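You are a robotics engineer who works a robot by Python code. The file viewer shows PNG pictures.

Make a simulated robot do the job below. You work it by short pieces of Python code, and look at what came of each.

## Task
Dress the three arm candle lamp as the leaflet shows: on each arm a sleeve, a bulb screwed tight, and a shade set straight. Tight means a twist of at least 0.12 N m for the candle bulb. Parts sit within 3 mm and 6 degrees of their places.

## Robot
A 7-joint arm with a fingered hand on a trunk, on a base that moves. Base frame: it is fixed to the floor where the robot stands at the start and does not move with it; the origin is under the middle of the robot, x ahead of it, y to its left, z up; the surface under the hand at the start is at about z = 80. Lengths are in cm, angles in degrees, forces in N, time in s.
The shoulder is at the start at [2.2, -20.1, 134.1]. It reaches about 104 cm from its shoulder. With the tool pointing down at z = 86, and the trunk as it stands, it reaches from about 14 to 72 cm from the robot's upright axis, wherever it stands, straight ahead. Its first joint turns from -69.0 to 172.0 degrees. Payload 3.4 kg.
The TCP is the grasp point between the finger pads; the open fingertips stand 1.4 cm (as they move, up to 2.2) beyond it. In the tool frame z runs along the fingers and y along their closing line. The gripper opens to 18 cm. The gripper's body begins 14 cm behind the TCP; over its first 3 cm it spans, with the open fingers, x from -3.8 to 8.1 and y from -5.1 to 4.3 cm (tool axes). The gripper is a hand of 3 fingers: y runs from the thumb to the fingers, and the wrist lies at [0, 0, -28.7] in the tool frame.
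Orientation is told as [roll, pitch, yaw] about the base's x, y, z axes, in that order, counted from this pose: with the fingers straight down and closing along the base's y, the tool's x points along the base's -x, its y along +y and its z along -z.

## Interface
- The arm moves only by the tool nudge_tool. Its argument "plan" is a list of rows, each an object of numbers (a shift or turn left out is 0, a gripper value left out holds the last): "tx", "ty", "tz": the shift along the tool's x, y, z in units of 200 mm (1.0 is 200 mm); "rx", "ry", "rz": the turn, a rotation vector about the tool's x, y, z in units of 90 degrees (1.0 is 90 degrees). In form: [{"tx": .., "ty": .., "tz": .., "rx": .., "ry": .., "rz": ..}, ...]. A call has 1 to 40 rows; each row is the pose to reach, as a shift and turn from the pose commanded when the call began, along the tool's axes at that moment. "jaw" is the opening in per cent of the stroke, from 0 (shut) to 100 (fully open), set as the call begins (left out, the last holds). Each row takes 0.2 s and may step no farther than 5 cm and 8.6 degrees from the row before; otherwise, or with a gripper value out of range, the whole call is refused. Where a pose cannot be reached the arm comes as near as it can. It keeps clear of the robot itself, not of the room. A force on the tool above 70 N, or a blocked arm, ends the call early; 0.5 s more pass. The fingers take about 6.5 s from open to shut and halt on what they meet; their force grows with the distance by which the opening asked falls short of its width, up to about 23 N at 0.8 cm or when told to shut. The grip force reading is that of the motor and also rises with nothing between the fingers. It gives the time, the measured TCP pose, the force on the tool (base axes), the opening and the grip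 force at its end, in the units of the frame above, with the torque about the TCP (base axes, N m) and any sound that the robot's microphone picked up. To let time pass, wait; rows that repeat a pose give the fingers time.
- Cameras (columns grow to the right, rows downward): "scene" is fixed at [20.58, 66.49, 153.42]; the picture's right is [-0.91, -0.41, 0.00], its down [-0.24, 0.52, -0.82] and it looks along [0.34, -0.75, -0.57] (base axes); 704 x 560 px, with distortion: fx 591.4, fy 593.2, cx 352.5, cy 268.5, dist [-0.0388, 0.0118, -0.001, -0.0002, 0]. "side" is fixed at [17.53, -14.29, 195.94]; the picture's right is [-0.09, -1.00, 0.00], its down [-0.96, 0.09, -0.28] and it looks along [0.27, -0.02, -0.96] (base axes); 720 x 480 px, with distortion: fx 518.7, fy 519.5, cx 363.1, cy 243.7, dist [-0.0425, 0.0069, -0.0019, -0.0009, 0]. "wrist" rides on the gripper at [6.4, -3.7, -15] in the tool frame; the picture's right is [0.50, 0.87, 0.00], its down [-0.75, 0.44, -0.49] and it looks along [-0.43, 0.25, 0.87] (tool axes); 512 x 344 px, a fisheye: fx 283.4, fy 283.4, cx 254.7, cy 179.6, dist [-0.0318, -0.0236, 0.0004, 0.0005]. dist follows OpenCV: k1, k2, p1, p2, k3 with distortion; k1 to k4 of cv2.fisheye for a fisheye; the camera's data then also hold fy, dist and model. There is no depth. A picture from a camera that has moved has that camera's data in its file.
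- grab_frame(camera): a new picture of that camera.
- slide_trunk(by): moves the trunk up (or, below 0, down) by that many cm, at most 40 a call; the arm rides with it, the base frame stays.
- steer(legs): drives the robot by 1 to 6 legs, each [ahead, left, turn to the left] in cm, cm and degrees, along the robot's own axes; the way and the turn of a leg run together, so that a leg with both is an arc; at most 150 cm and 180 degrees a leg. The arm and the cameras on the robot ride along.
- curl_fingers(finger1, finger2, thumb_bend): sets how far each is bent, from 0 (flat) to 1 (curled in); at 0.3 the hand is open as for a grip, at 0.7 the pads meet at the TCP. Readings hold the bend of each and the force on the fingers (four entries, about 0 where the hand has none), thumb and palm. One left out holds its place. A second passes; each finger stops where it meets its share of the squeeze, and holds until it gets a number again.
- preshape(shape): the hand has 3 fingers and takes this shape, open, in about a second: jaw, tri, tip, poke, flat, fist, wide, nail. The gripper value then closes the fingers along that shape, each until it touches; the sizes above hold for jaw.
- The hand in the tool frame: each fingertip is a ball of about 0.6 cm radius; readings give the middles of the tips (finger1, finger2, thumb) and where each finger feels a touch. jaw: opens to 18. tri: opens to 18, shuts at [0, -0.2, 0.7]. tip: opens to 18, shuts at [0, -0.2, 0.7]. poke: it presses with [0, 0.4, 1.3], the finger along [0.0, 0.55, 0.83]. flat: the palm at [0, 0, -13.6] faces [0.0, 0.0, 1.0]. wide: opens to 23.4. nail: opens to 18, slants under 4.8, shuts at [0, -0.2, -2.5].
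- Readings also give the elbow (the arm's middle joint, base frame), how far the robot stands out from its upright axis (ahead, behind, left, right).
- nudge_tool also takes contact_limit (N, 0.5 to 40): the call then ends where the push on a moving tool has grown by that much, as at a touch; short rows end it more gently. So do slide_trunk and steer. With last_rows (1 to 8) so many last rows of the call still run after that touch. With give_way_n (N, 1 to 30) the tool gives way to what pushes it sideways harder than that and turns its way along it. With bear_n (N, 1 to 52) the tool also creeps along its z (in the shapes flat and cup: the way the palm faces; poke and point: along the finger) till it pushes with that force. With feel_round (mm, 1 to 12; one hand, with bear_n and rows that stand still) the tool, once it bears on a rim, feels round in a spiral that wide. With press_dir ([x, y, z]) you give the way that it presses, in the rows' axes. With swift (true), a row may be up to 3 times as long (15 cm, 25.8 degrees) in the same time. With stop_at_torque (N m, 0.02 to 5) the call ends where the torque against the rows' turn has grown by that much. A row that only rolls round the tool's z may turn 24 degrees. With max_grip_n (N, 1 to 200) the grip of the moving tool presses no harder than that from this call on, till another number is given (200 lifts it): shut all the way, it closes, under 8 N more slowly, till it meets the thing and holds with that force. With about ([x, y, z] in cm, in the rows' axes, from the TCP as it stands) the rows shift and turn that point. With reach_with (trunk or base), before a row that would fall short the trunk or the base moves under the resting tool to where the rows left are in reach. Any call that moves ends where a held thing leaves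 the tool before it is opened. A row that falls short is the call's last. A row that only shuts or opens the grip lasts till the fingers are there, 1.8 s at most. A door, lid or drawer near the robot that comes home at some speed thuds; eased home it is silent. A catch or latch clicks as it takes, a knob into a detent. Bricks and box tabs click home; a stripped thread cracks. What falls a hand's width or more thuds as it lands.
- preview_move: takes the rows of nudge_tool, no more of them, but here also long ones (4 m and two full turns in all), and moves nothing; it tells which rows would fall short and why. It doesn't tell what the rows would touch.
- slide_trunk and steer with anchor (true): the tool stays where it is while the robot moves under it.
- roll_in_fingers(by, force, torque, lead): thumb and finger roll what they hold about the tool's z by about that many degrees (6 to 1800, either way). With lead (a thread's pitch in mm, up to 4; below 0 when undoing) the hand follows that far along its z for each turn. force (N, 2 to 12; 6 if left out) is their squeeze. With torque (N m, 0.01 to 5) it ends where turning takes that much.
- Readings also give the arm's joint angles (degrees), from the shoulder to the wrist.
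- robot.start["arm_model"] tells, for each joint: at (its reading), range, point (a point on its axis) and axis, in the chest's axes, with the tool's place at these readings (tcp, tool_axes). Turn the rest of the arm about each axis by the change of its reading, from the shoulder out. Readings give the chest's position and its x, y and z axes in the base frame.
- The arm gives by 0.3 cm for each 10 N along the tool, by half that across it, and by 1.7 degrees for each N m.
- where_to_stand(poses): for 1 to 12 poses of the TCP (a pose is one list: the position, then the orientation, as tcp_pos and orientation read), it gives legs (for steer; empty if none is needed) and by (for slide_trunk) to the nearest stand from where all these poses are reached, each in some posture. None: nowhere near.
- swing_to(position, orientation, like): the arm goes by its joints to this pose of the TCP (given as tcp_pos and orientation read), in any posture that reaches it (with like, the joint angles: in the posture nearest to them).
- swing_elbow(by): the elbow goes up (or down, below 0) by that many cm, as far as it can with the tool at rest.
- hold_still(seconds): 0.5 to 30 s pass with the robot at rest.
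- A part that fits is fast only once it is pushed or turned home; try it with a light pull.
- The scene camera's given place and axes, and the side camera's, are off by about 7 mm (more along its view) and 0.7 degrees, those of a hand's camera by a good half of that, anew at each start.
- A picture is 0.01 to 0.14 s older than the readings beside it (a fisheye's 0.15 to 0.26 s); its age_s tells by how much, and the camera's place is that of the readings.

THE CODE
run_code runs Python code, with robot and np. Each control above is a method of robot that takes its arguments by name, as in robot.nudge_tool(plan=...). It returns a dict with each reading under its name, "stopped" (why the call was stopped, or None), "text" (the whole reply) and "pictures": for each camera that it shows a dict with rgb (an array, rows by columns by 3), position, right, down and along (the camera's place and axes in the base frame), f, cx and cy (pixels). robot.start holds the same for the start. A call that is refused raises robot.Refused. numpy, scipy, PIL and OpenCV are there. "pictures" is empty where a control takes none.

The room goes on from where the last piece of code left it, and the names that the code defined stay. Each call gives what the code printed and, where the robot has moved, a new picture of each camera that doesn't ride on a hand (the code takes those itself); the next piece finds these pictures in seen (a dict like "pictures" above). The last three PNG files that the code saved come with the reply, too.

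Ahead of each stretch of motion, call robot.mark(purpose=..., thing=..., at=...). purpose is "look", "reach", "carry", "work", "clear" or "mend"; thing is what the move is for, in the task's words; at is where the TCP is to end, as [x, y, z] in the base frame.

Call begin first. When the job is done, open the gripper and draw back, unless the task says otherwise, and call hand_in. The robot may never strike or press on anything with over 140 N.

Request:
begin()

```text
The code runs in /workdir/runs/start0.
clock: 0.0
tcp_pos: [30.27, -57.02, 116.24]
orientation: [0.0, 0.1, 0.1]
wrist_force: [0.5, -0.3, -0.3]
moment: [-0.03, 0.04, -0.01]
finger_gap: 17.99
grasp_force: 0.0
shape: jaw
bend: [0.3, 0.3, 0.3]
finger forces: [0.0, 0.0, 0.0, 0.0, 0.1, 0.0]
fingertips: [[8.32, 4.79, 0.68], [-8.29, 4.87, 0.67], [0.05, -9.66, 0.75]]
joint angles: [61.9, 110.0, -50.1, 122.9, 104.5, -95.7, -73.1]
elbow: [-6.49, -57.17, 141.08]
trunk travel left (down, up): [-44.7, 9.6]
robot x, y, heading: [-0.2, 0.29, 0.0]
stands out: [39.5, 25.8, 23.8, 67.5]
chest position: [0.25, -0.85, 134.06]
chest axes: [[1.0, 0.0, -0.0058], [0.0, 1.0, 0.0064], [0.0058, -0.0064, 1.0]]
at 0 s; pictures: scene, side
```

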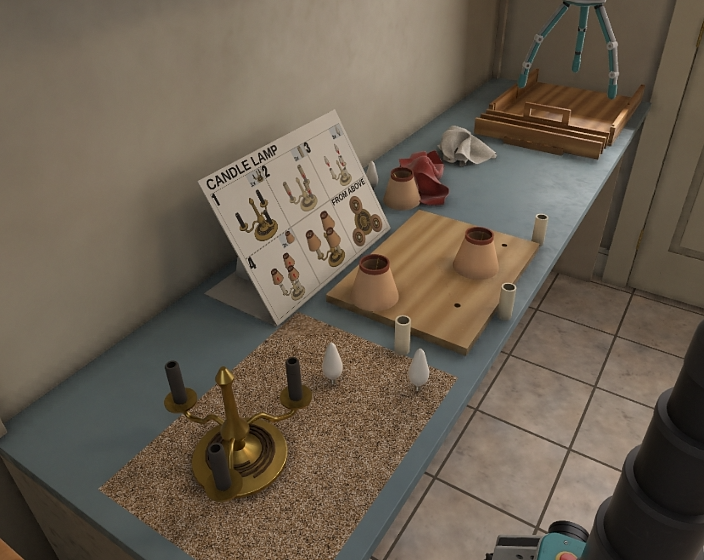

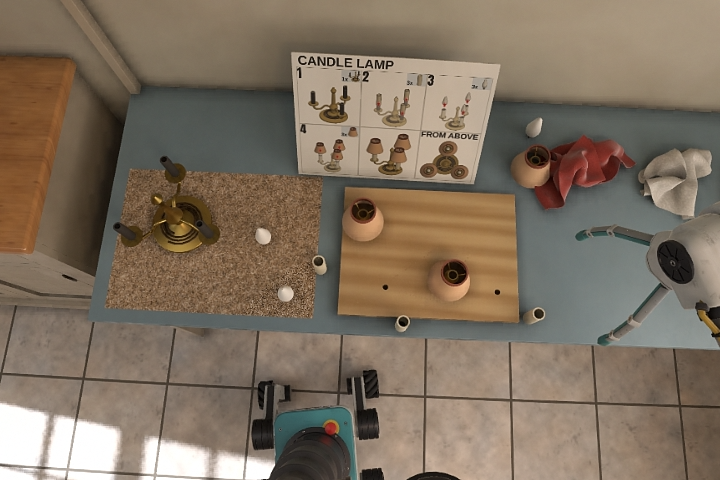

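```python
import cv2, json
from PIL import Image
print(robot.start.keys())
print(robot.start['arm_model'])
P=robot.start['pictures']
for k,v in P.items(): print(k,{a:b for a,b in v.items() if a!='rgb'})
def crop(pic,x0,y0,x1,y1,s,name):
    im=pic['rgb'] if isinstance(pic,dict) else pic
    c=cv2.resize(np.ascontiguousarray(im[y0:y1,x0:x1]),None,fx=s,fy=s,interpolation=cv2.INTER_CUBIC)
    Image.fromarray(c).save(name)
crop(P['side'],280,40,510,200,5,'a.png')
crop(P['scene'],190,100,400,330,5,'b.png')
r=robot.grab_frame(camera='wrist')
print(r['text']); print({a:b for a,b in r['pictures']['wrist'].items() if a!='rgb'})
crop(r['pictures']['wrist'],0,0,512,344,2,'c.png')
```

```text
dict_keys(['stopped', 'text', 'clock', 'tcp_pos', 'orientation', 'wrist_force', 'moment', 'finger_gap', 'grasp_force', 'shape', 'bend', 'finger forces', 'fingertips', 'joint angles', 'elbow', 'trunk travel left (down, up)', 'robot x, y, heading', 'stands out', 'chest position', 'chest axes', 'pictures', 'arm_model'])
{'at': [61.9, 109.98, -50.11, 122.88, 104.55, -95.73, -73.14], 'range': [[-66.0, 170.0], [-23.0, 147.0], [-147.0, 147.0], [2.0, 144.0], [-164.0, 164.0], [-115.0, 115.0], [-172.0, 172.0]], 'point': [[1.9, -11.75, 0.13], [1.9, -19.24, 0.18], [-1.58, -30.08, 2.1], [-6.69, -56.21, 7.33], [4.95, -55.89, 9.33], [29.86, -55.22, 11.87], [29.89, -55.29, 6.37]], 'axis': [[0.0, -1.0, 0.0064], [-0.4703, -0.0056, -0.8825], [-0.3015, -0.9388, 0.1667], [-0.1709, 0.2252, 0.9592], [0.9515, 0.2906, 0.1013], [0.2907, -0.9567, 0.0146], [0.0056, -0.0135, -0.9999]], 'slides': [False, False, False, False, False, False, False], 'tcp': [30.02, -55.61, -16.85], 'tool_axes': [[-1.0, -0.0007, -0.0056], [-0.0006, 0.9999, -0.0135], [0.0056, -0.0135, -0.9999]]}
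scene {'position': array([ 20.58,  66.49, 153.42]), 'right': array([-0.9108, -0.4128,  0.    ]), 'down': array([-0.2353,  0.519 , -0.8217]), 'along': array([ 0.3393, -0.7484, -0.5699]), 'f': 591.4, 'cx': 352.5, 'cy': 268.5, 'fy': 593.2, 'dist': array([-0.0388,  0.0118, -0.001 , -0.0002,  0.    ]), 'model': 'radial', 'age_s': 0.092}
wrist {'position': array([ 23.81, -60.72, 131.29]), 'right': array([-0.5005,  0.8658, -0.0012]), 'down': array([0.754 , 0.4365, 0.4909]), 'along': array([ 0.4256,  0.2448, -0.8712]), 'f': 283.4, 'cx': 254.7, 'cy': 179.6, 'fy': 283.4, 'dist': array([-0.0318, -0.0236,  0.0004,  0.0005]), 'model': 'fisheye', 'age_s': 0.185}
side {'position': array([ 17.53, -14.29, 195.94]), 'right': array([-0.0896, -0.996 ,  0.    ]), 'down': array([-0.9573,  0.0861, -0.276 ]), 'along': array([ 0.2749, -0.0247, -0.9611]), 'f': 518.7, 'cx': 363.1, 'cy': 243.7, 'fy': 519.5, 'dist': array([-0.0425,  0.0069, -0.0019, -0.0009,  0.    ]), 'model': 'radial', 'age_s': 0.097}
taken
{'position': array([ 23.81, -60.72, 131.29]), 'right': array([-0.5005,  0.8658, -0.0012]), 'down': array([0.754 , 0.4365, 0.4909]), 'along': array([ 0.4256,  0.2448, -0.8712]), 'f': 283.4, 'cx': 254.7, 'cy': 179.6, 'fy': 283.4, 'dist': array([-0.0318, -0.0236,  0.0004,  0.0005]), 'model': 'fisheye', 'age_s': 0.185}
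at 0 s; pictures: a.png, b.png, c.png
```

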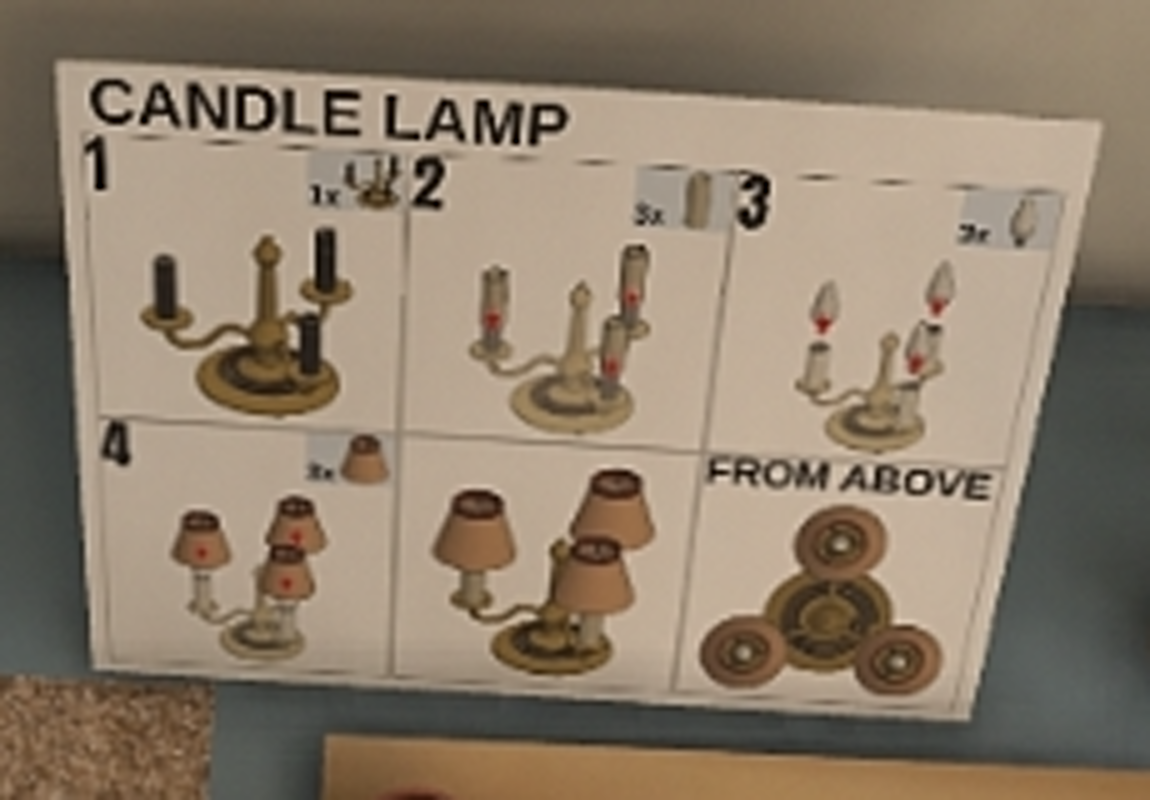

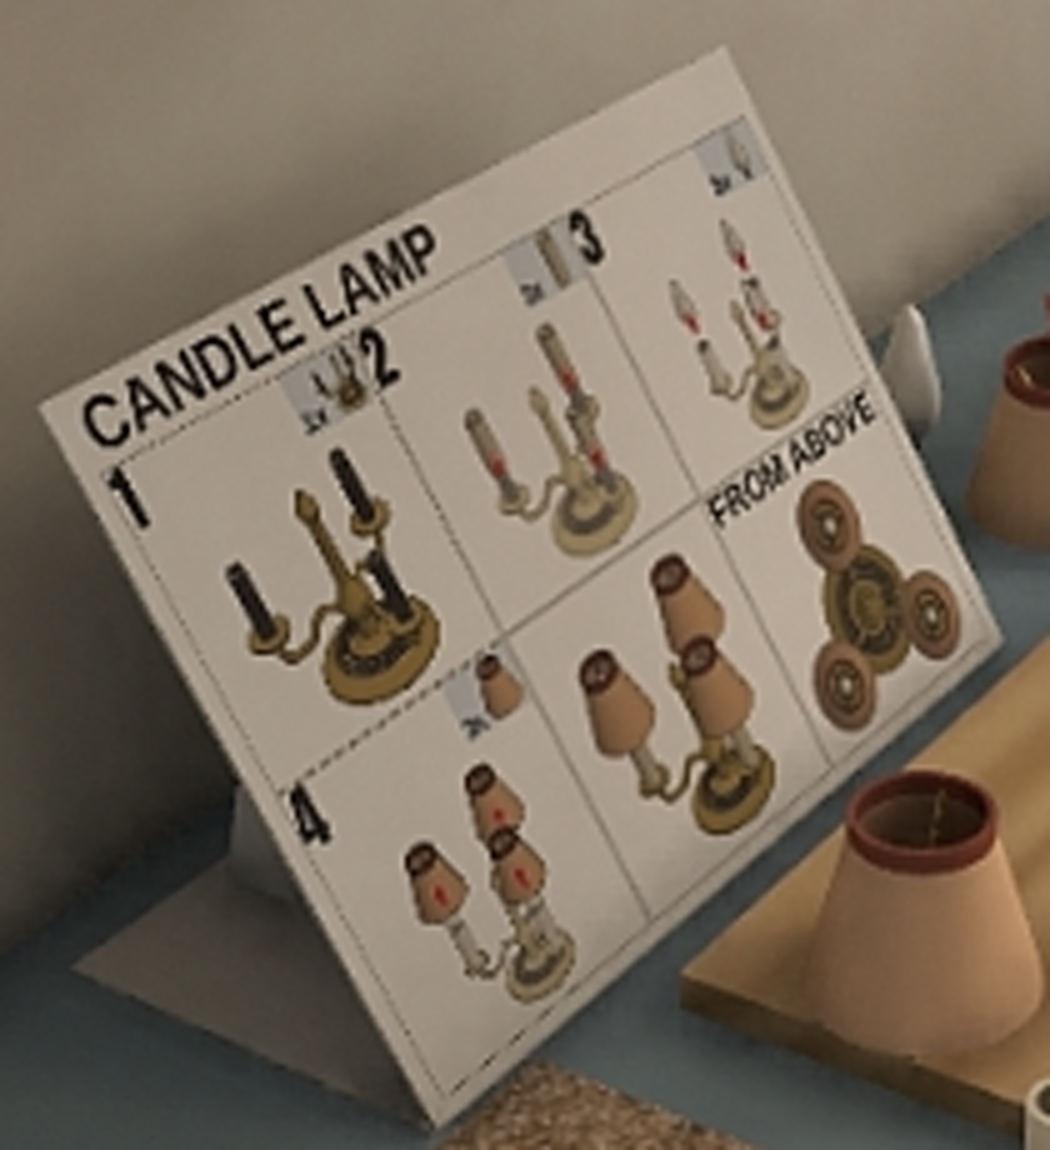

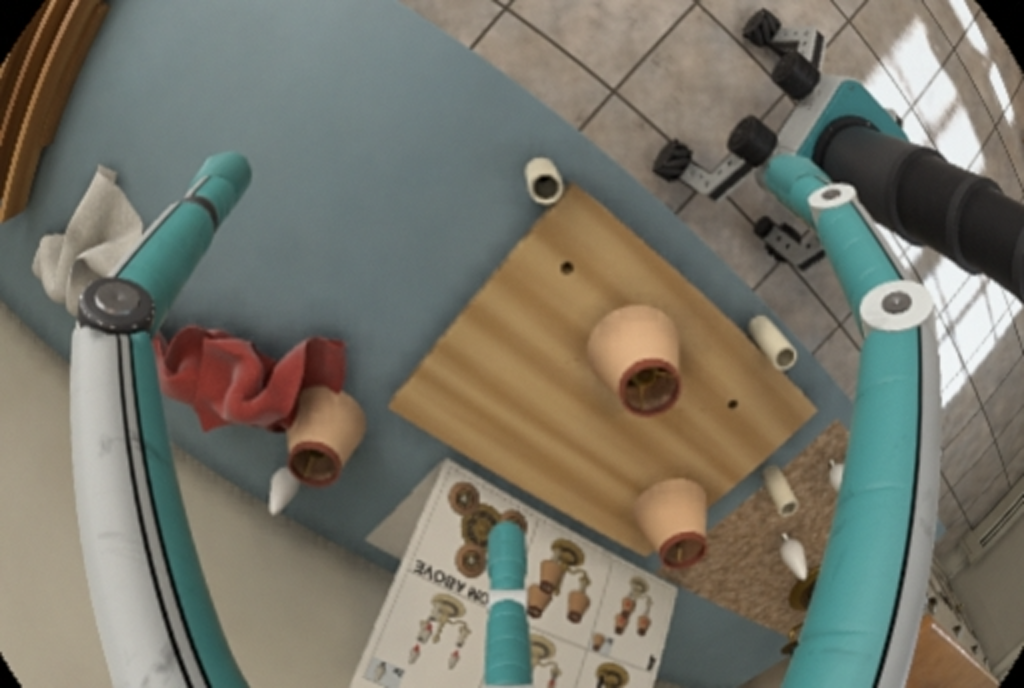

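```python
def grab(cam,n=6):
    ims=[];
    for i in range(n):
        p=robot.grab_frame(camera=cam)['pictures'][cam]
        ims.append(p['rgb'].astype(np.float32))
    p=dict(p); p['f32']=np.mean(ims,0); p['rgb']=np.clip(p['f32']+.5,0,255).astype(np.uint8); p['sd']=float(np.std(ims,0).mean())
    return p
S0=grab('scene'); D0=grab('side'); W0=grab('wrist')
print(S0['sd'],D0['sd'],W0['sd'])
def crop(pic,x0,y0,x1,y1,s,name=None,grid=10,gain=1.0,pts=None,curves=None):
    im=pic['rgb'] if isinstance(pic,dict) else pic
    c=cv2.resize(np.ascontiguousarray(im[y0:y1,x0:x1]),None,fx=s,fy=s,interpolation=cv2.INTER_CUBIC)
    c=np.clip(255*(c/255.)**(1/gain),0,255).astype(np.uint8)
    T=lambda p:(np.array(p,float)-[x0,y0]+.5)*s-.5
    if grid:
        for x in range((x0//grid+1)*grid,x1,grid):
            X=int(round((x-x0+.5)*s-.5)); cv2.line(c,(X,0),(X,8),(255,255,0),1); cv2.putText(c,str(x),(X-12,20),0,.38,(255,255,0),1)
        for y in range((y0//grid+1)*grid,y1,grid):
            Y=int(round((y-y0+.5)*s-.5)); cv2.line(c,(0,Y),(8,Y),(255,255,0),1); cv2.putText(c,str(y),(10,Y+4),0,.38,(255,255,0),1)
    if pts is not None:
        for p in pts:
            q=T(p); cv2.drawMarker(c,(int(round(q[0])),int(round(q[1]))),(0,255,0),cv2.MARKER_CROSS,9,1)
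    if curves is not None:
        for cu in curves:
            for p in cu:
                q=T(p); cv2.circle(c,(int(round(q[0])),int(round(q[1]))),1,(0,255,0),-1)
    if name: Image.fromarray(c).save(name)
    return c
crop(S0,150,340,330,510,6,'a.png',gain=1.4)
crop(D0,100,140,240,270,8,'b.png',gain=1.4)
crop(S0,310,210,560,410,5,'c.png',gain=1.2);
```

```text
0.6637170910835266 0.6569517850875854 7.683233261108398
at 0 s; pictures: a.png, b.png, c.png
```

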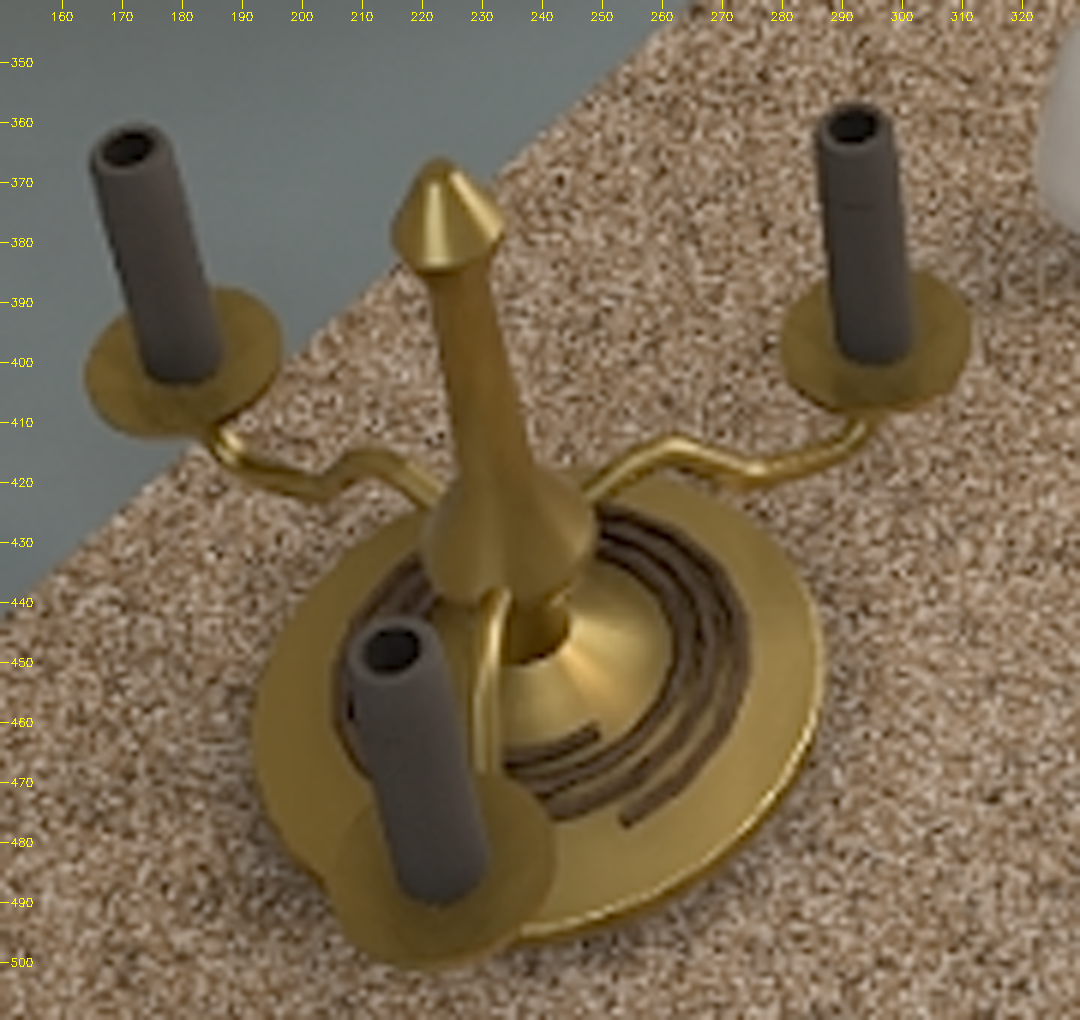

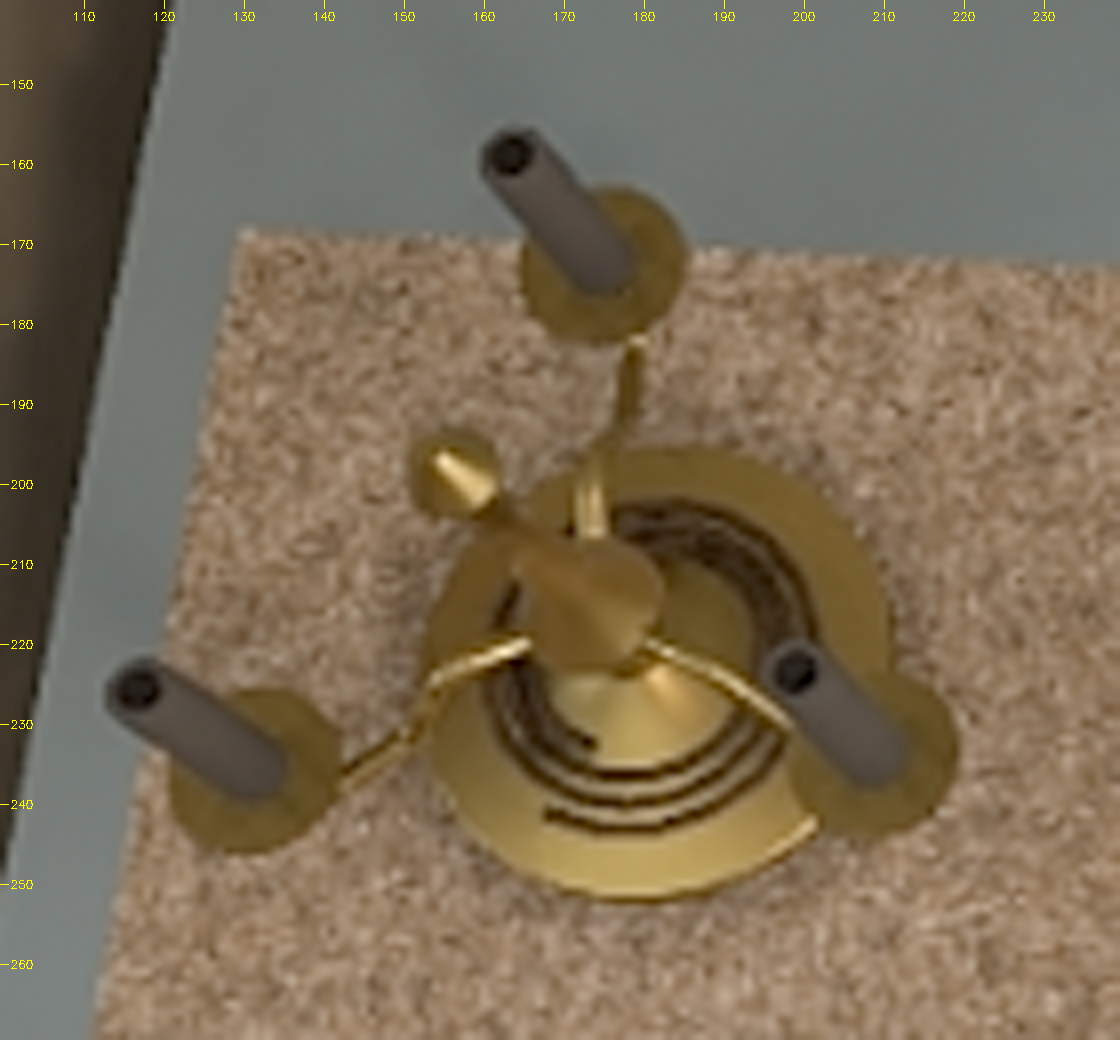

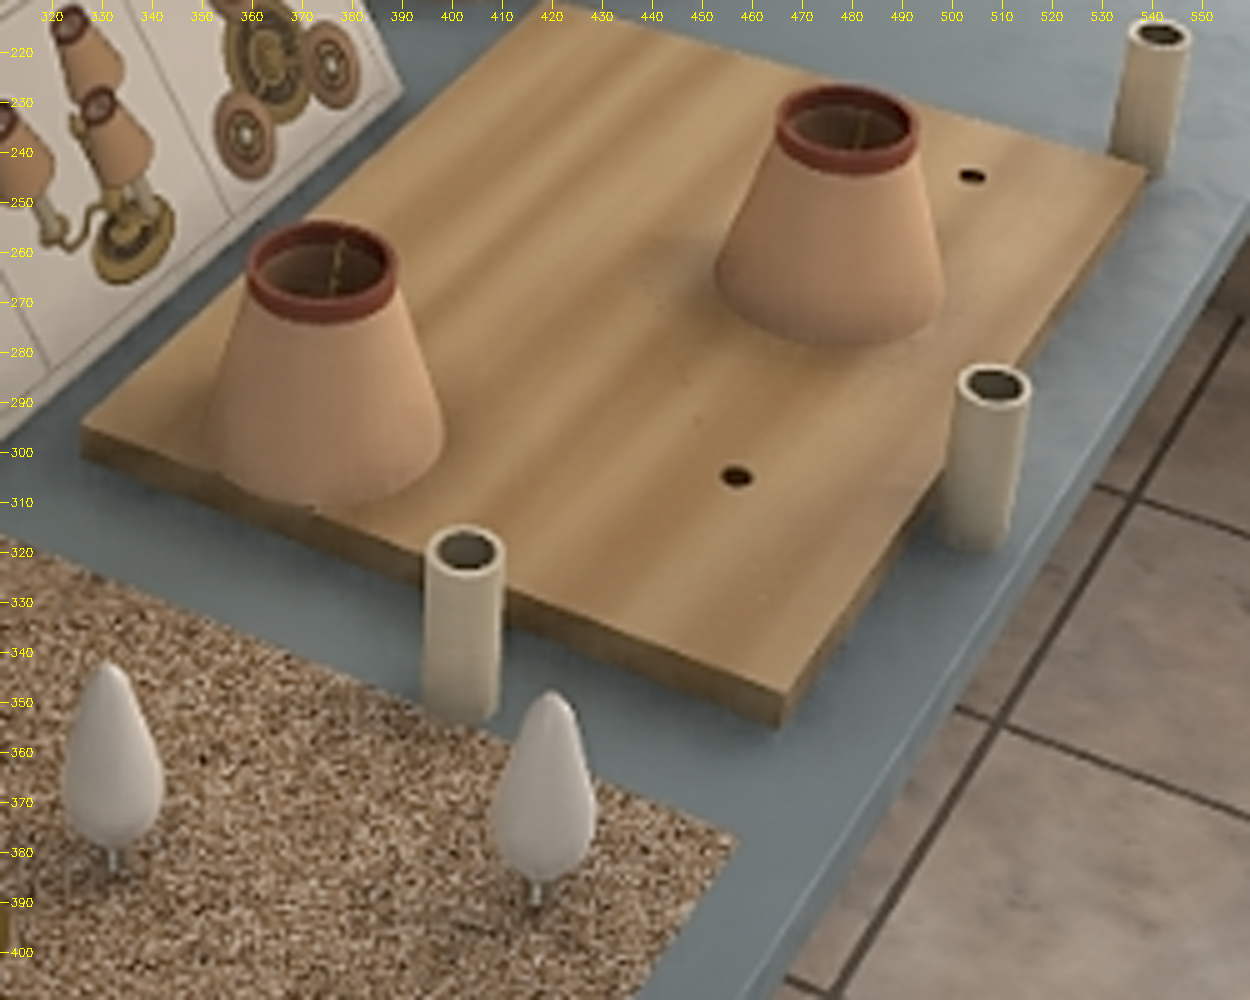

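```python
crop(D0,240,180,420,345,7,'a.png',gain=1.2)
crop(D0,410,100,600,345,5,'b.png',gain=1.2)
crop(W0,120,60,430,310,4,'c.png',gain=1.2);
```

```text
at 0 s; pictures: a.png, b.png, c.png
```

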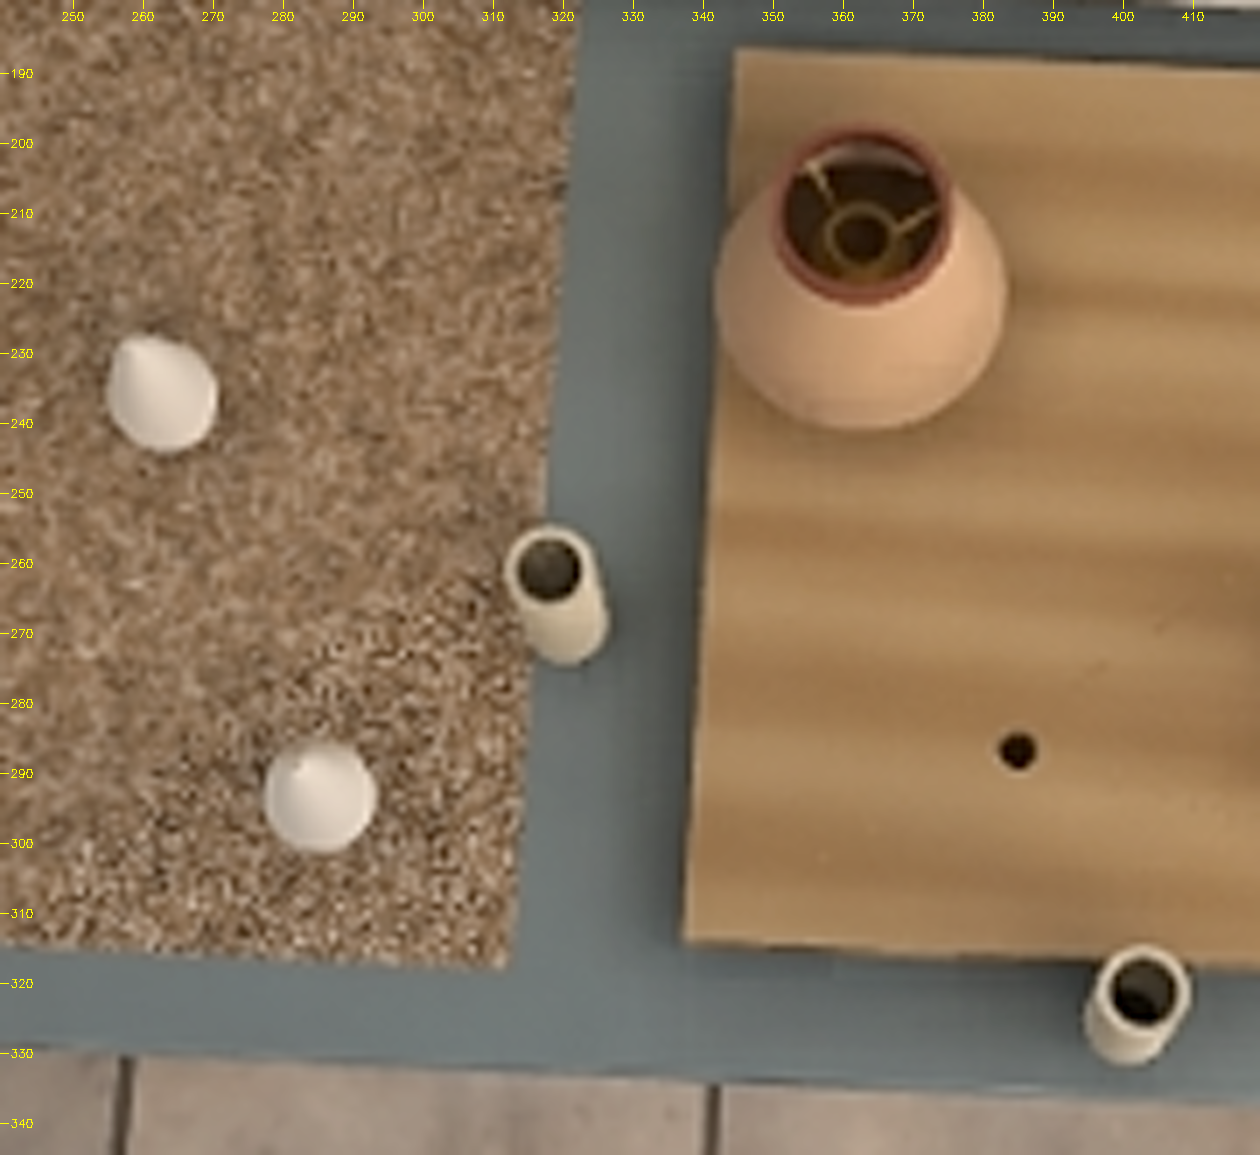

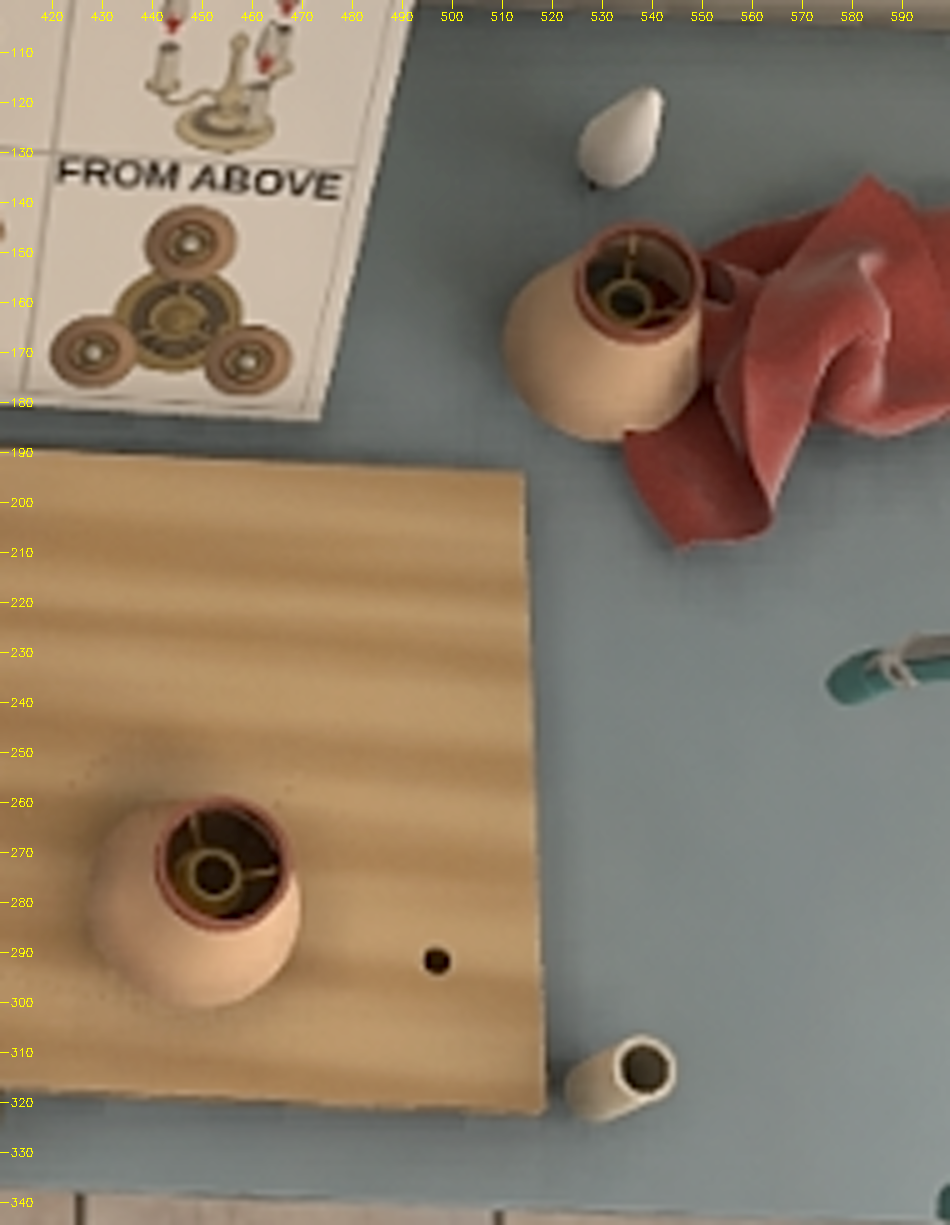

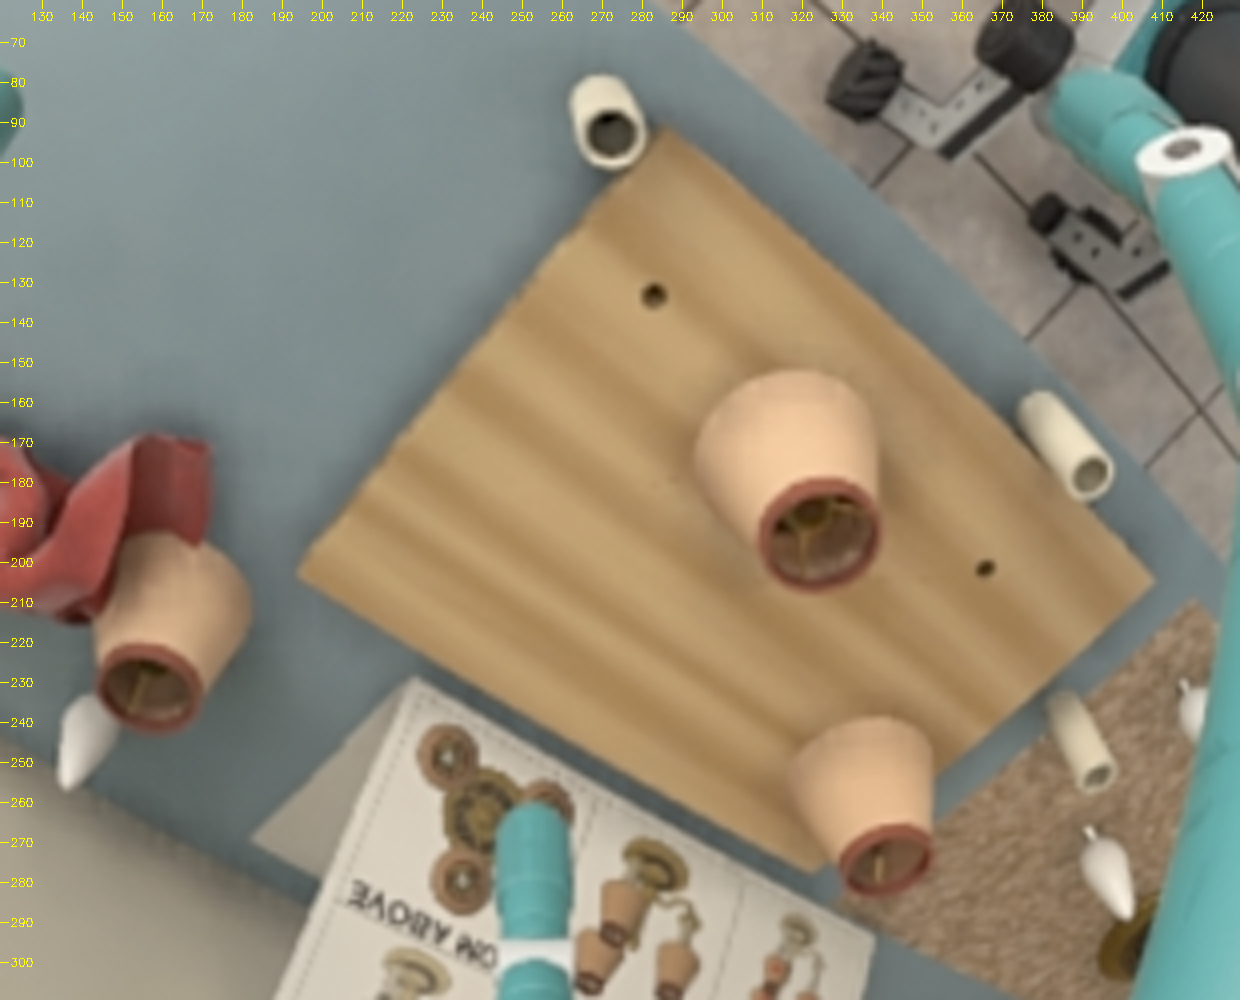

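```python
from scipy.spatial.transform import Rotation as Rot
from scipy.optimize import least_squares
np.set_printoptions(precision=2,suppress=True,linewidth=160)
R0=np.diag([-1.,1,-1])
def Rof(o): return Rot.from_euler('xyz',o,degrees=True).as_matrix()@R0
def oof(R): return Rot.from_matrix(R@R0.T).as_euler('xyz',degrees=True)
def orth(M):
    u,_,v=np.linalg.svd(M); return u@v
corr={'scene':np.zeros(6),'side':np.zeros(6),'wrist':np.zeros(6)}
def camname(p): return 'wrist' if p['model']=='fisheye' else ('scene' if p['f']>560 else 'side')
def campose(p,c=None):
    c=(c or corr)[camname(p)]
    R=orth(np.stack([p['right'],p['down'],p['along']],1))
    return p['position']+R@c[:3], R@Rot.from_rotvec(np.radians(c[3:])).as_matrix()
def projc(p,Xc):
    Xc=np.atleast_2d(Xc); d=p['dist']
    if p['model']=='fisheye':
        r=np.hypot(Xc[:,0],Xc[:,1])+1e-12; t=np.arctan2(r,Xc[:,2])
        td=t*(1+d[0]*t**2+d[1]*t**4+d[2]*t**6+d[3]*t**8)
        x=Xc[:,0]/r*td; y=Xc[:,1]/r*td
    else:
        a=Xc[:,0]/Xc[:,2]; b=Xc[:,1]/Xc[:,2]; r2=a*a+b*b; k=1+d[0]*r2+d[1]*r2**2+d[4]*r2**3
        x=a*k+2*d[2]*a*b+d[3]*(r2+2*a*a); y=b*k+d[2]*(r2+2*b*b)+2*d[3]*a*b
    return np.stack([p['f']*x+p['cx'],p['fy']*y+p['cy']],1)
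def proj(p,X,c=None):
    o,R=campose(p,c); X=np.array(X,float); u=projc(p,(np.atleast_2d(X)-o)@R)
    return u[0] if X.ndim==1 else u
def ray(p,uv,c=None):
    K=np.array([[p['f'],0,p['cx']],[0,p['fy'],p['cy']],[0,0,1]]); q=np.array(uv,float).reshape(1,1,2)
    n=(cv2.fisheye.undistortPoints(q,K,p['dist']) if p['model']=='fisheye' else cv2.undistortPoints(q,K,p['dist'])).ravel()
    o,R=campose(p,c); v=R@np.array([n[0],n[1],1]); return o,v/np.linalg.norm(v)
def atz(p,uv,z):
    o,v=ray(p,uv); return o+v*(z-o[2])/v[2]
def tri(obs):
    A=np.zeros((3,3));b=np.zeros(3)
    for p,uv in obs:
        o,v=ray(p,uv); M=np.eye(3)-np.outer(v,v); A+=M;b+=M@o
    return np.linalg.solve(A,b)
def U(x0,y0,s): return lambda X,Y:np.array([(X+.5)/s-.5+x0,(Y+.5)/s-.5+y0])
sa=U(150,340,6); db=U(100,140,8); sc=U(310,210,5); da=U(240,180,7); dc=U(410,100,5); wa=U(120,60,4)
OBS={
'A':[(S0,sa(127,148)),(D0,db(512,155))],'B':[(S0,sa(853,125)),(D0,db(795,673))],'C':[(S0,sa(391,650)),(D0,db(138,690))],
'sl1':[(S0,sc(465,551)),(D0,da(549,569)),(W0,wa(1097,775))],
'sl2':[(S0,sc(994,385)),(D0,da(1143,991)),(W0,wa(1090,474))],
'sl3':[(S0,sc(1160,35)),(D0,dc(645,1069)),(W0,wa(611,134))],
'h1':[(S0,sc(736,476)),(D0,da(1017,751)),(W0,wa(985,568))],
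'h2':[(S0,sc(972,176)),(D0,dc(436,961)),(W0,wa(654,295))],
'sh1':[(S0,sc(321,263)),(D0,da(862,212)),(W0,wa(886,862))],
'sh2':[(S0,sc(847,120)),(D0,dc(222,861)),(W0,wa(820,537))],
'sh3':[(D0,dc(639,281)),(W0,wa(149,691))],
'bFL':[(S0,sc(783,693)),(D0,da(683,940)),(W0,wa(1156,580))],
'bBL':[(S0,sc(81,421)),(D0,da(736,48))],
'bFR':[(S0,sc(1148,171)),(D0,dc(546,1113)),(W0,wa(665,125))],
'bBR':[(D0,dc(524,473)),(W0,wa(296,573))],
'leafBR':[(S0,sc(404,93)),(D0,dc(320,420)),(W0,wa(414,677))],
'matFR':[(S0,sc(740,836)),(D0,da(507,968)),(W0,wa(1198,598))],
'b3':[(D0,dc(654,93)),(W0,wa(66,788))],
'b1':[(S0,sc(108,663)),(D0,da(130,350)),(W0,wa(1128,918))],
'b2':[(S0,sc(552,693)),(D0,da(300,768))],
}
for k,o in OBS.items():
    X=tri(o); print(k,X,[np.round(proj(p,X)-u,1).tolist() for p,u in o])
st=robot.start; Rt=Rof(st['orientation']); tips=np.array(st['tcp_pos'])+np.array(st['fingertips'])@Rt.T
crop(S0,500,0,640,120,8,'a.png',gain=1.2,pts=proj(S0,tips))
crop(D0,560,200,720,360,7,'b.png',gain=1.2,pts=proj(D0,tips))
crop(W0,80,50,430,310,3,'c.png',gain=1.2,pts=proj(W0,tips));
```

```text
A [67.83 23.16 96.69] [[-1.4, -0.7], [0.4, 1.0]]
B [52.88 15.73 96.83] [[-0.8, -0.4], [0.2, 0.6]]
C [53.91 32.42 96.84] [[-1.0, -0.5], [0.2, 0.6]]
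sl1 [45.63 -8.21 87.72] [[-3.5, 2.9], [5.3, -0.9], [3.6, 0.5]]
sl2 [ 31.03 -24.89  87.98] [[-3.6, 2.9], [5.2, -0.7], [4.5, 0.5]]
sl3 [ 29.82 -53.24  88.59] [[-2.8, 1.5], [5.0, -0.2], [5.4, 0.1]]
h1 [ 39.62 -22.3   82.86] [[-3.5, 2.5], [5.3, -0.8], [4.3, 0.3]]
h2 [ 36.01 -46.79  83.34] [[-3.0, 1.6], [5.3, -0.2], [4.9, 0.4]]
sh1 [ 55.37 -18.78  90.38] [[-2.7, 2.9], [5.4, -0.9], [3.7, 1.0]]
sh2 [ 39.81 -36.49  90.75] [[-2.8, 2.7], [5.7, -0.3], [4.8, 1.4]]
sh3 [ 66.43 -59.55  87.17] [[1.8, -1.9], [2.4, -1.0]]
bFL [ 34.68 -11.23  82.75] [[-3.7, 2.9], [5.0, -1.2], [3.9, 0.1]]
bBL [ 63.12 -14.21  84.51] [[-1.4, -0.7], [0.3, 1.3]]
bFR [ 28.99 -50.54  83.26] [[-3.1, 1.7], [5.2, -0.5], [5.4, -0.1]]
bBR [ 60.08 -54.85  80.27] [[1.2, -1.9], [2.0, -1.3]]
leafBR [ 62.39 -45.82  81.77] [[-2.7, 0.8], [4.8, 0.4], [3.5, 0.5]]
matFR [34.45 -5.51 81.18] [[-4.1, 2.7], [4.8, -0.8], [3.4, 0.1]]
b3 [ 75.28 -61.64  88.53] [[2.4, -2.1], [2.7, -0.9]]
b1 [53.31  3.98 89.74] [[-3.8, 2.9], [5.5, -1.6], [3.5, 0.0]]
b2 [39.18  0.34 91.4 ] [[-0.3, -0.1], [0.0, 0.3]]
at 0 s; pictures: a.png, b.png, c.png
```

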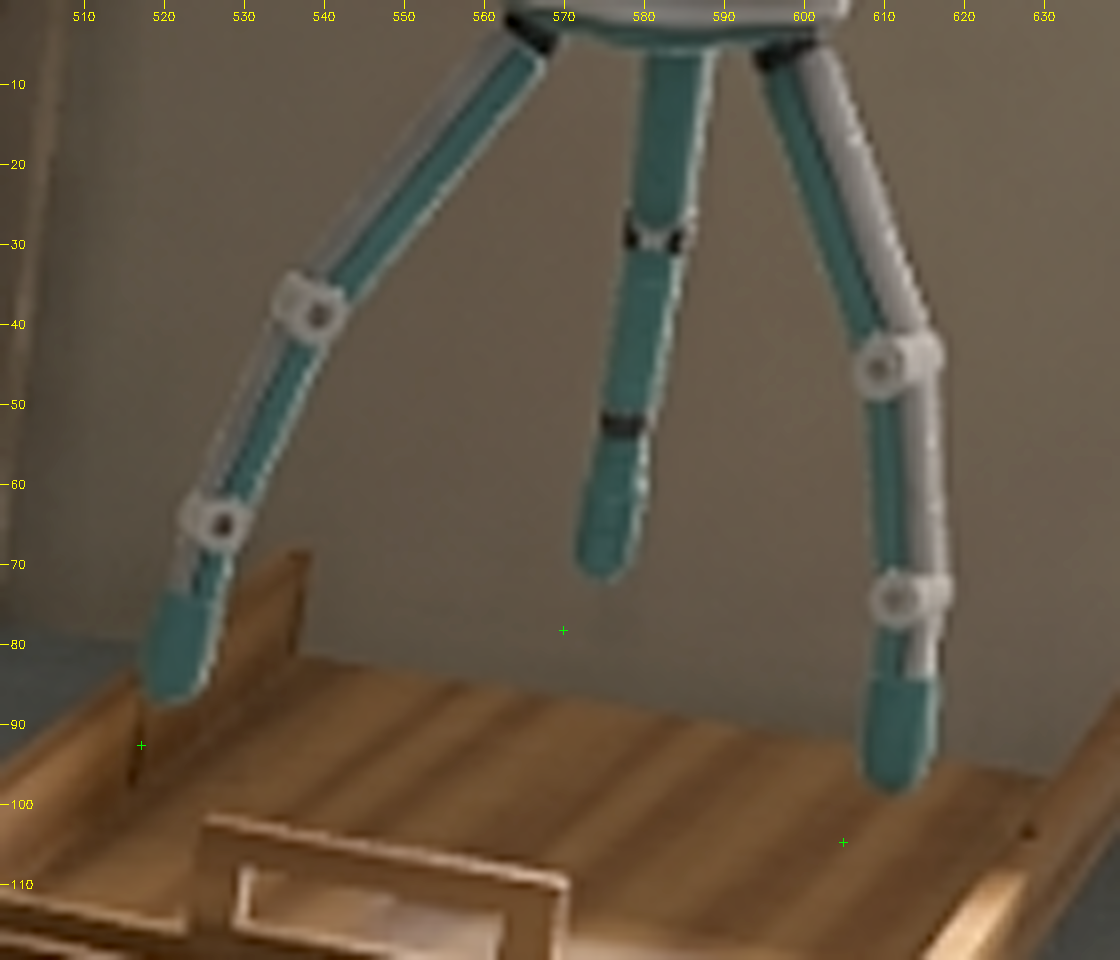

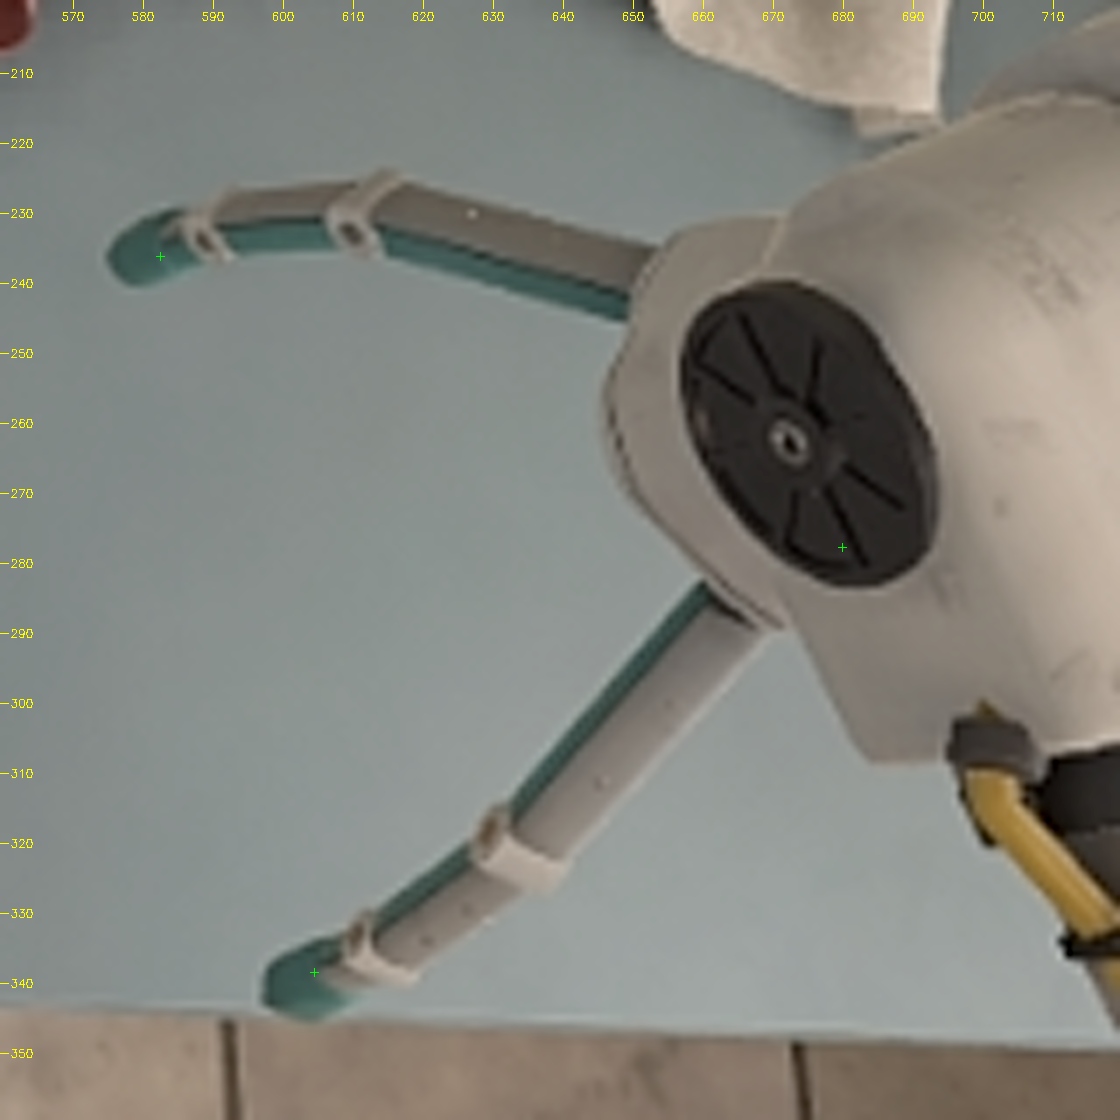

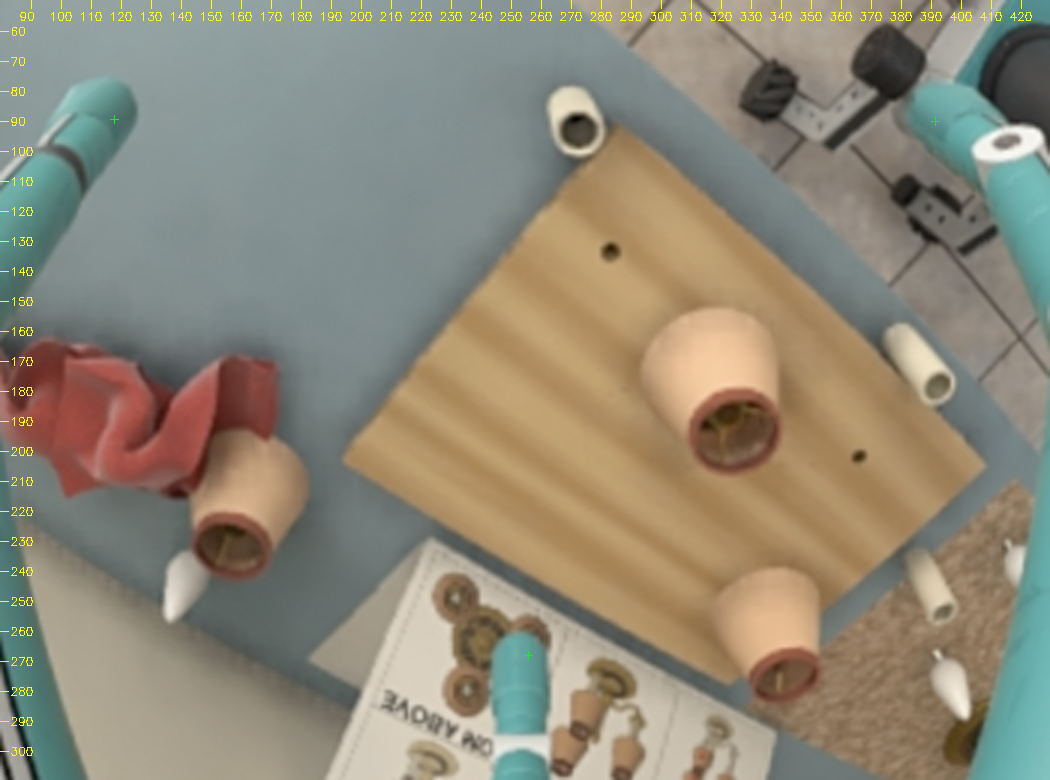

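```python
s1=U(500,0,8); d1=U(560,200,7); w1=U(80,50,3)
KNOWN=[(S0,tips[0],s1(890,767),.7),(S0,tips[1],s1(171,680),.7),(S0,tips[2],s1(601,557),.7),(D0,tips[0],d1(292,992),.8),(D0,tips[1],d1(135,260),.8),
(W0,tips[0],w1(935,111),1.5),(W0,tips[1],w1(521,652),1.5),(W0,tips[2],w1(108,104),1.5)]
LEVEL=[['A','B','C'],['sl1','sl2','sl3'],['h1','h2','bFL','bBL','bFR','bBR'],['sh1','sh2'],['b1','b2','b3']]
SIG={'b1':1.,'b2':1.,'b3':1.,'matFR':.7,'leafBR':.6}
PT={k:tri(o) for k,o in OBS.items()}
def BA(verbose=True):
    global corr,PT,COV
    keys=list(OBS)
    for k in keys:
        if k not in PT: PT[k]=tri(OBS[k])
    def unpack(x): return {'scene':x[:6],'side':x[6:12],'wrist':x[12:18]},{k:x[18+3*i:21+3*i] for i,k in enumerate(keys)}
    def res(x):
        c,P=unpack(x); r=[]
        for k in keys:
            for p,u in OBS[k]: r+=list((proj(p,P[k],c)-u)/SIG.get(k,.35))
        for p,X,u,s in KNOWN: r+=list((proj(p,X,c)-u)/s)
        for g in LEVEL:
            z=np.array([P[k][2] for k in g]); r+=list((z-z.mean())/.04)
        for n in('scene','side'): r+=list(c[n]/[.6,.6,1.,.6,.6,.6])
        r+=list(c['wrist']/[.3,.3,.5,.35,.35,.35])
        return np.array(r)
    x0=np.concatenate([corr['scene'],corr['side'],corr['wrist']]+[PT[k] for k in keys])
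    s=least_squares(res,x0,loss='soft_l1',f_scale=2); corr,P=unpack(s.x); PT.update(P)
    sd=np.sqrt(np.diag(np.linalg.inv(s.jac.T@s.jac))); sdc,sdp=unpack(sd)
    print(corr,s.cost); print(sdc)
    if verbose:
        for k in keys: print(k,PT[k],sdp[k],[np.round(proj(p,PT[k])-u,1).tolist() for p,u in OBS[k]])
        print([np.round(proj(p,X)-u,1).tolist() for p,X,u,s in KNOWN])
BA()
```

```text
{'scene': array([ 0.25,  0.85,  0.84, -0.01, -0.6 ,  0.65]), 'side': array([ 0.6 , -0.17,  1.06,  0.11,  0.27,  0.23]), 'wrist': array([-0.02,  0.25,  0.19,  0.27,  0.44,  0.01])} 16.74426109048929
{'scene': array([0.4 , 0.32, 0.64, 0.15, 0.17, 0.15]), 'side': array([0.33, 0.32, 0.4 , 0.19, 0.2 , 0.18]), 'wrist': array([0.09, 0.09, 0.1 , 0.16, 0.18, 0.16])}
A [69.36 22.4  94.62] [0.35 0.43 0.2 ] [[0.0, -0.1], [-0.1, -0.0]]
B [54.15 14.91 94.64] [0.27 0.37 0.2 ] [[0.0, 0.1], [0.1, -0.1]]
C [55.26 31.81 94.63] [0.31 0.46 0.2 ] [[-0.0, -0.0], [-0.0, 0.0]]
sl1 [46.03 -8.26 87.08] [0.2  0.26 0.19] [[-0.1, -0.1], [-0.0, 0.1], [0.1, 0.1]]
sl2 [ 31.47 -24.88  87.09] [0.14 0.18 0.19] [[-0.1, -0.1], [-0.1, 0.2], [-0.1, -0.0]]
sl3 [ 30.35 -53.45  87.09] [0.1  0.1  0.19] [[-0.1, -0.1], [-0.3, -0.1], [-0.1, -0.2]]
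h1 [ 40.09 -22.29  81.98] [0.16 0.2  0.21] [[-0.1, 0.1], [0.1, -0.1], [0.1, -0.1]]
h2 [ 36.58 -46.91  81.98] [0.12 0.12 0.21] [[-0.2, 0.1], [0.0, 0.0], [0.0, -0.1]]
sh1 [ 55.8  -18.84  89.71] [0.21 0.22 0.18] [[0.3, 0.2], [0.1, -0.2], [0.1, 0.4]]
sh2 [ 40.31 -36.53  89.73] [0.13 0.14 0.18] [[-0.1, 0.4], [0.3, 0.2], [-0.0, 0.3]]
sh3 [ 65.47 -59.52  88.37] [0.25 0.16 0.28] [[0.0, -0.0], [0.0, -0.0]]
bFL [ 35.13 -11.23  81.98] [0.18 0.24 0.22] [[0.1, 0.0], [-0.2, -0.1], [-0.1, -0.2]]
bBL [ 64.66 -15.48  81.98] [0.27 0.26 0.22] [[-0.2, 0.1], [0.2, 0.2]]
bFR [ 29.5  -50.69  81.94] [0.11 0.11 0.21] [[0.2, -0.4], [0.2, -0.3], [0.4, 0.1]]
bBR [ 59.09 -54.89  81.97] [0.21 0.16 0.22] [[0.1, 0.0], [0.0, 0.0]]
leafBR [ 63.06 -45.97  80.68] [0.24 0.19 0.28] [[-0.3, -0.5], [-0.3, 0.3], [-0.1, -0.4]]
matFR [34.89 -5.52 80.44] [0.21 0.29 0.27] [[-0.1, -0.2], [-0.3, 0.4], [-0.4, -0.0]]
b3 [ 74.5  -61.69  89.15] [0.36 0.25 0.25] [[-0.2, -0.4], [0.1, -0.6]]
b1 [53.66  3.85 89.15] [0.28 0.35 0.25] [[-0.1, 0.0], [0.1, -0.3], [0.3, -0.4]]
b2 [40.23 -0.54 89.15] [0.24 0.33 0.25] [[0.4, -0.2], [-0.4, -0.4]]
[[0.0, -0.2], [0.7, 0.0], [0.3, 0.5], [0.1, -0.6], [-0.2, 0.6], [-0.8, 0.0], [0.5, 0.0], [-0.5, 1.3]]
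at 0 s; pictures: none, as the robot has not moved
```

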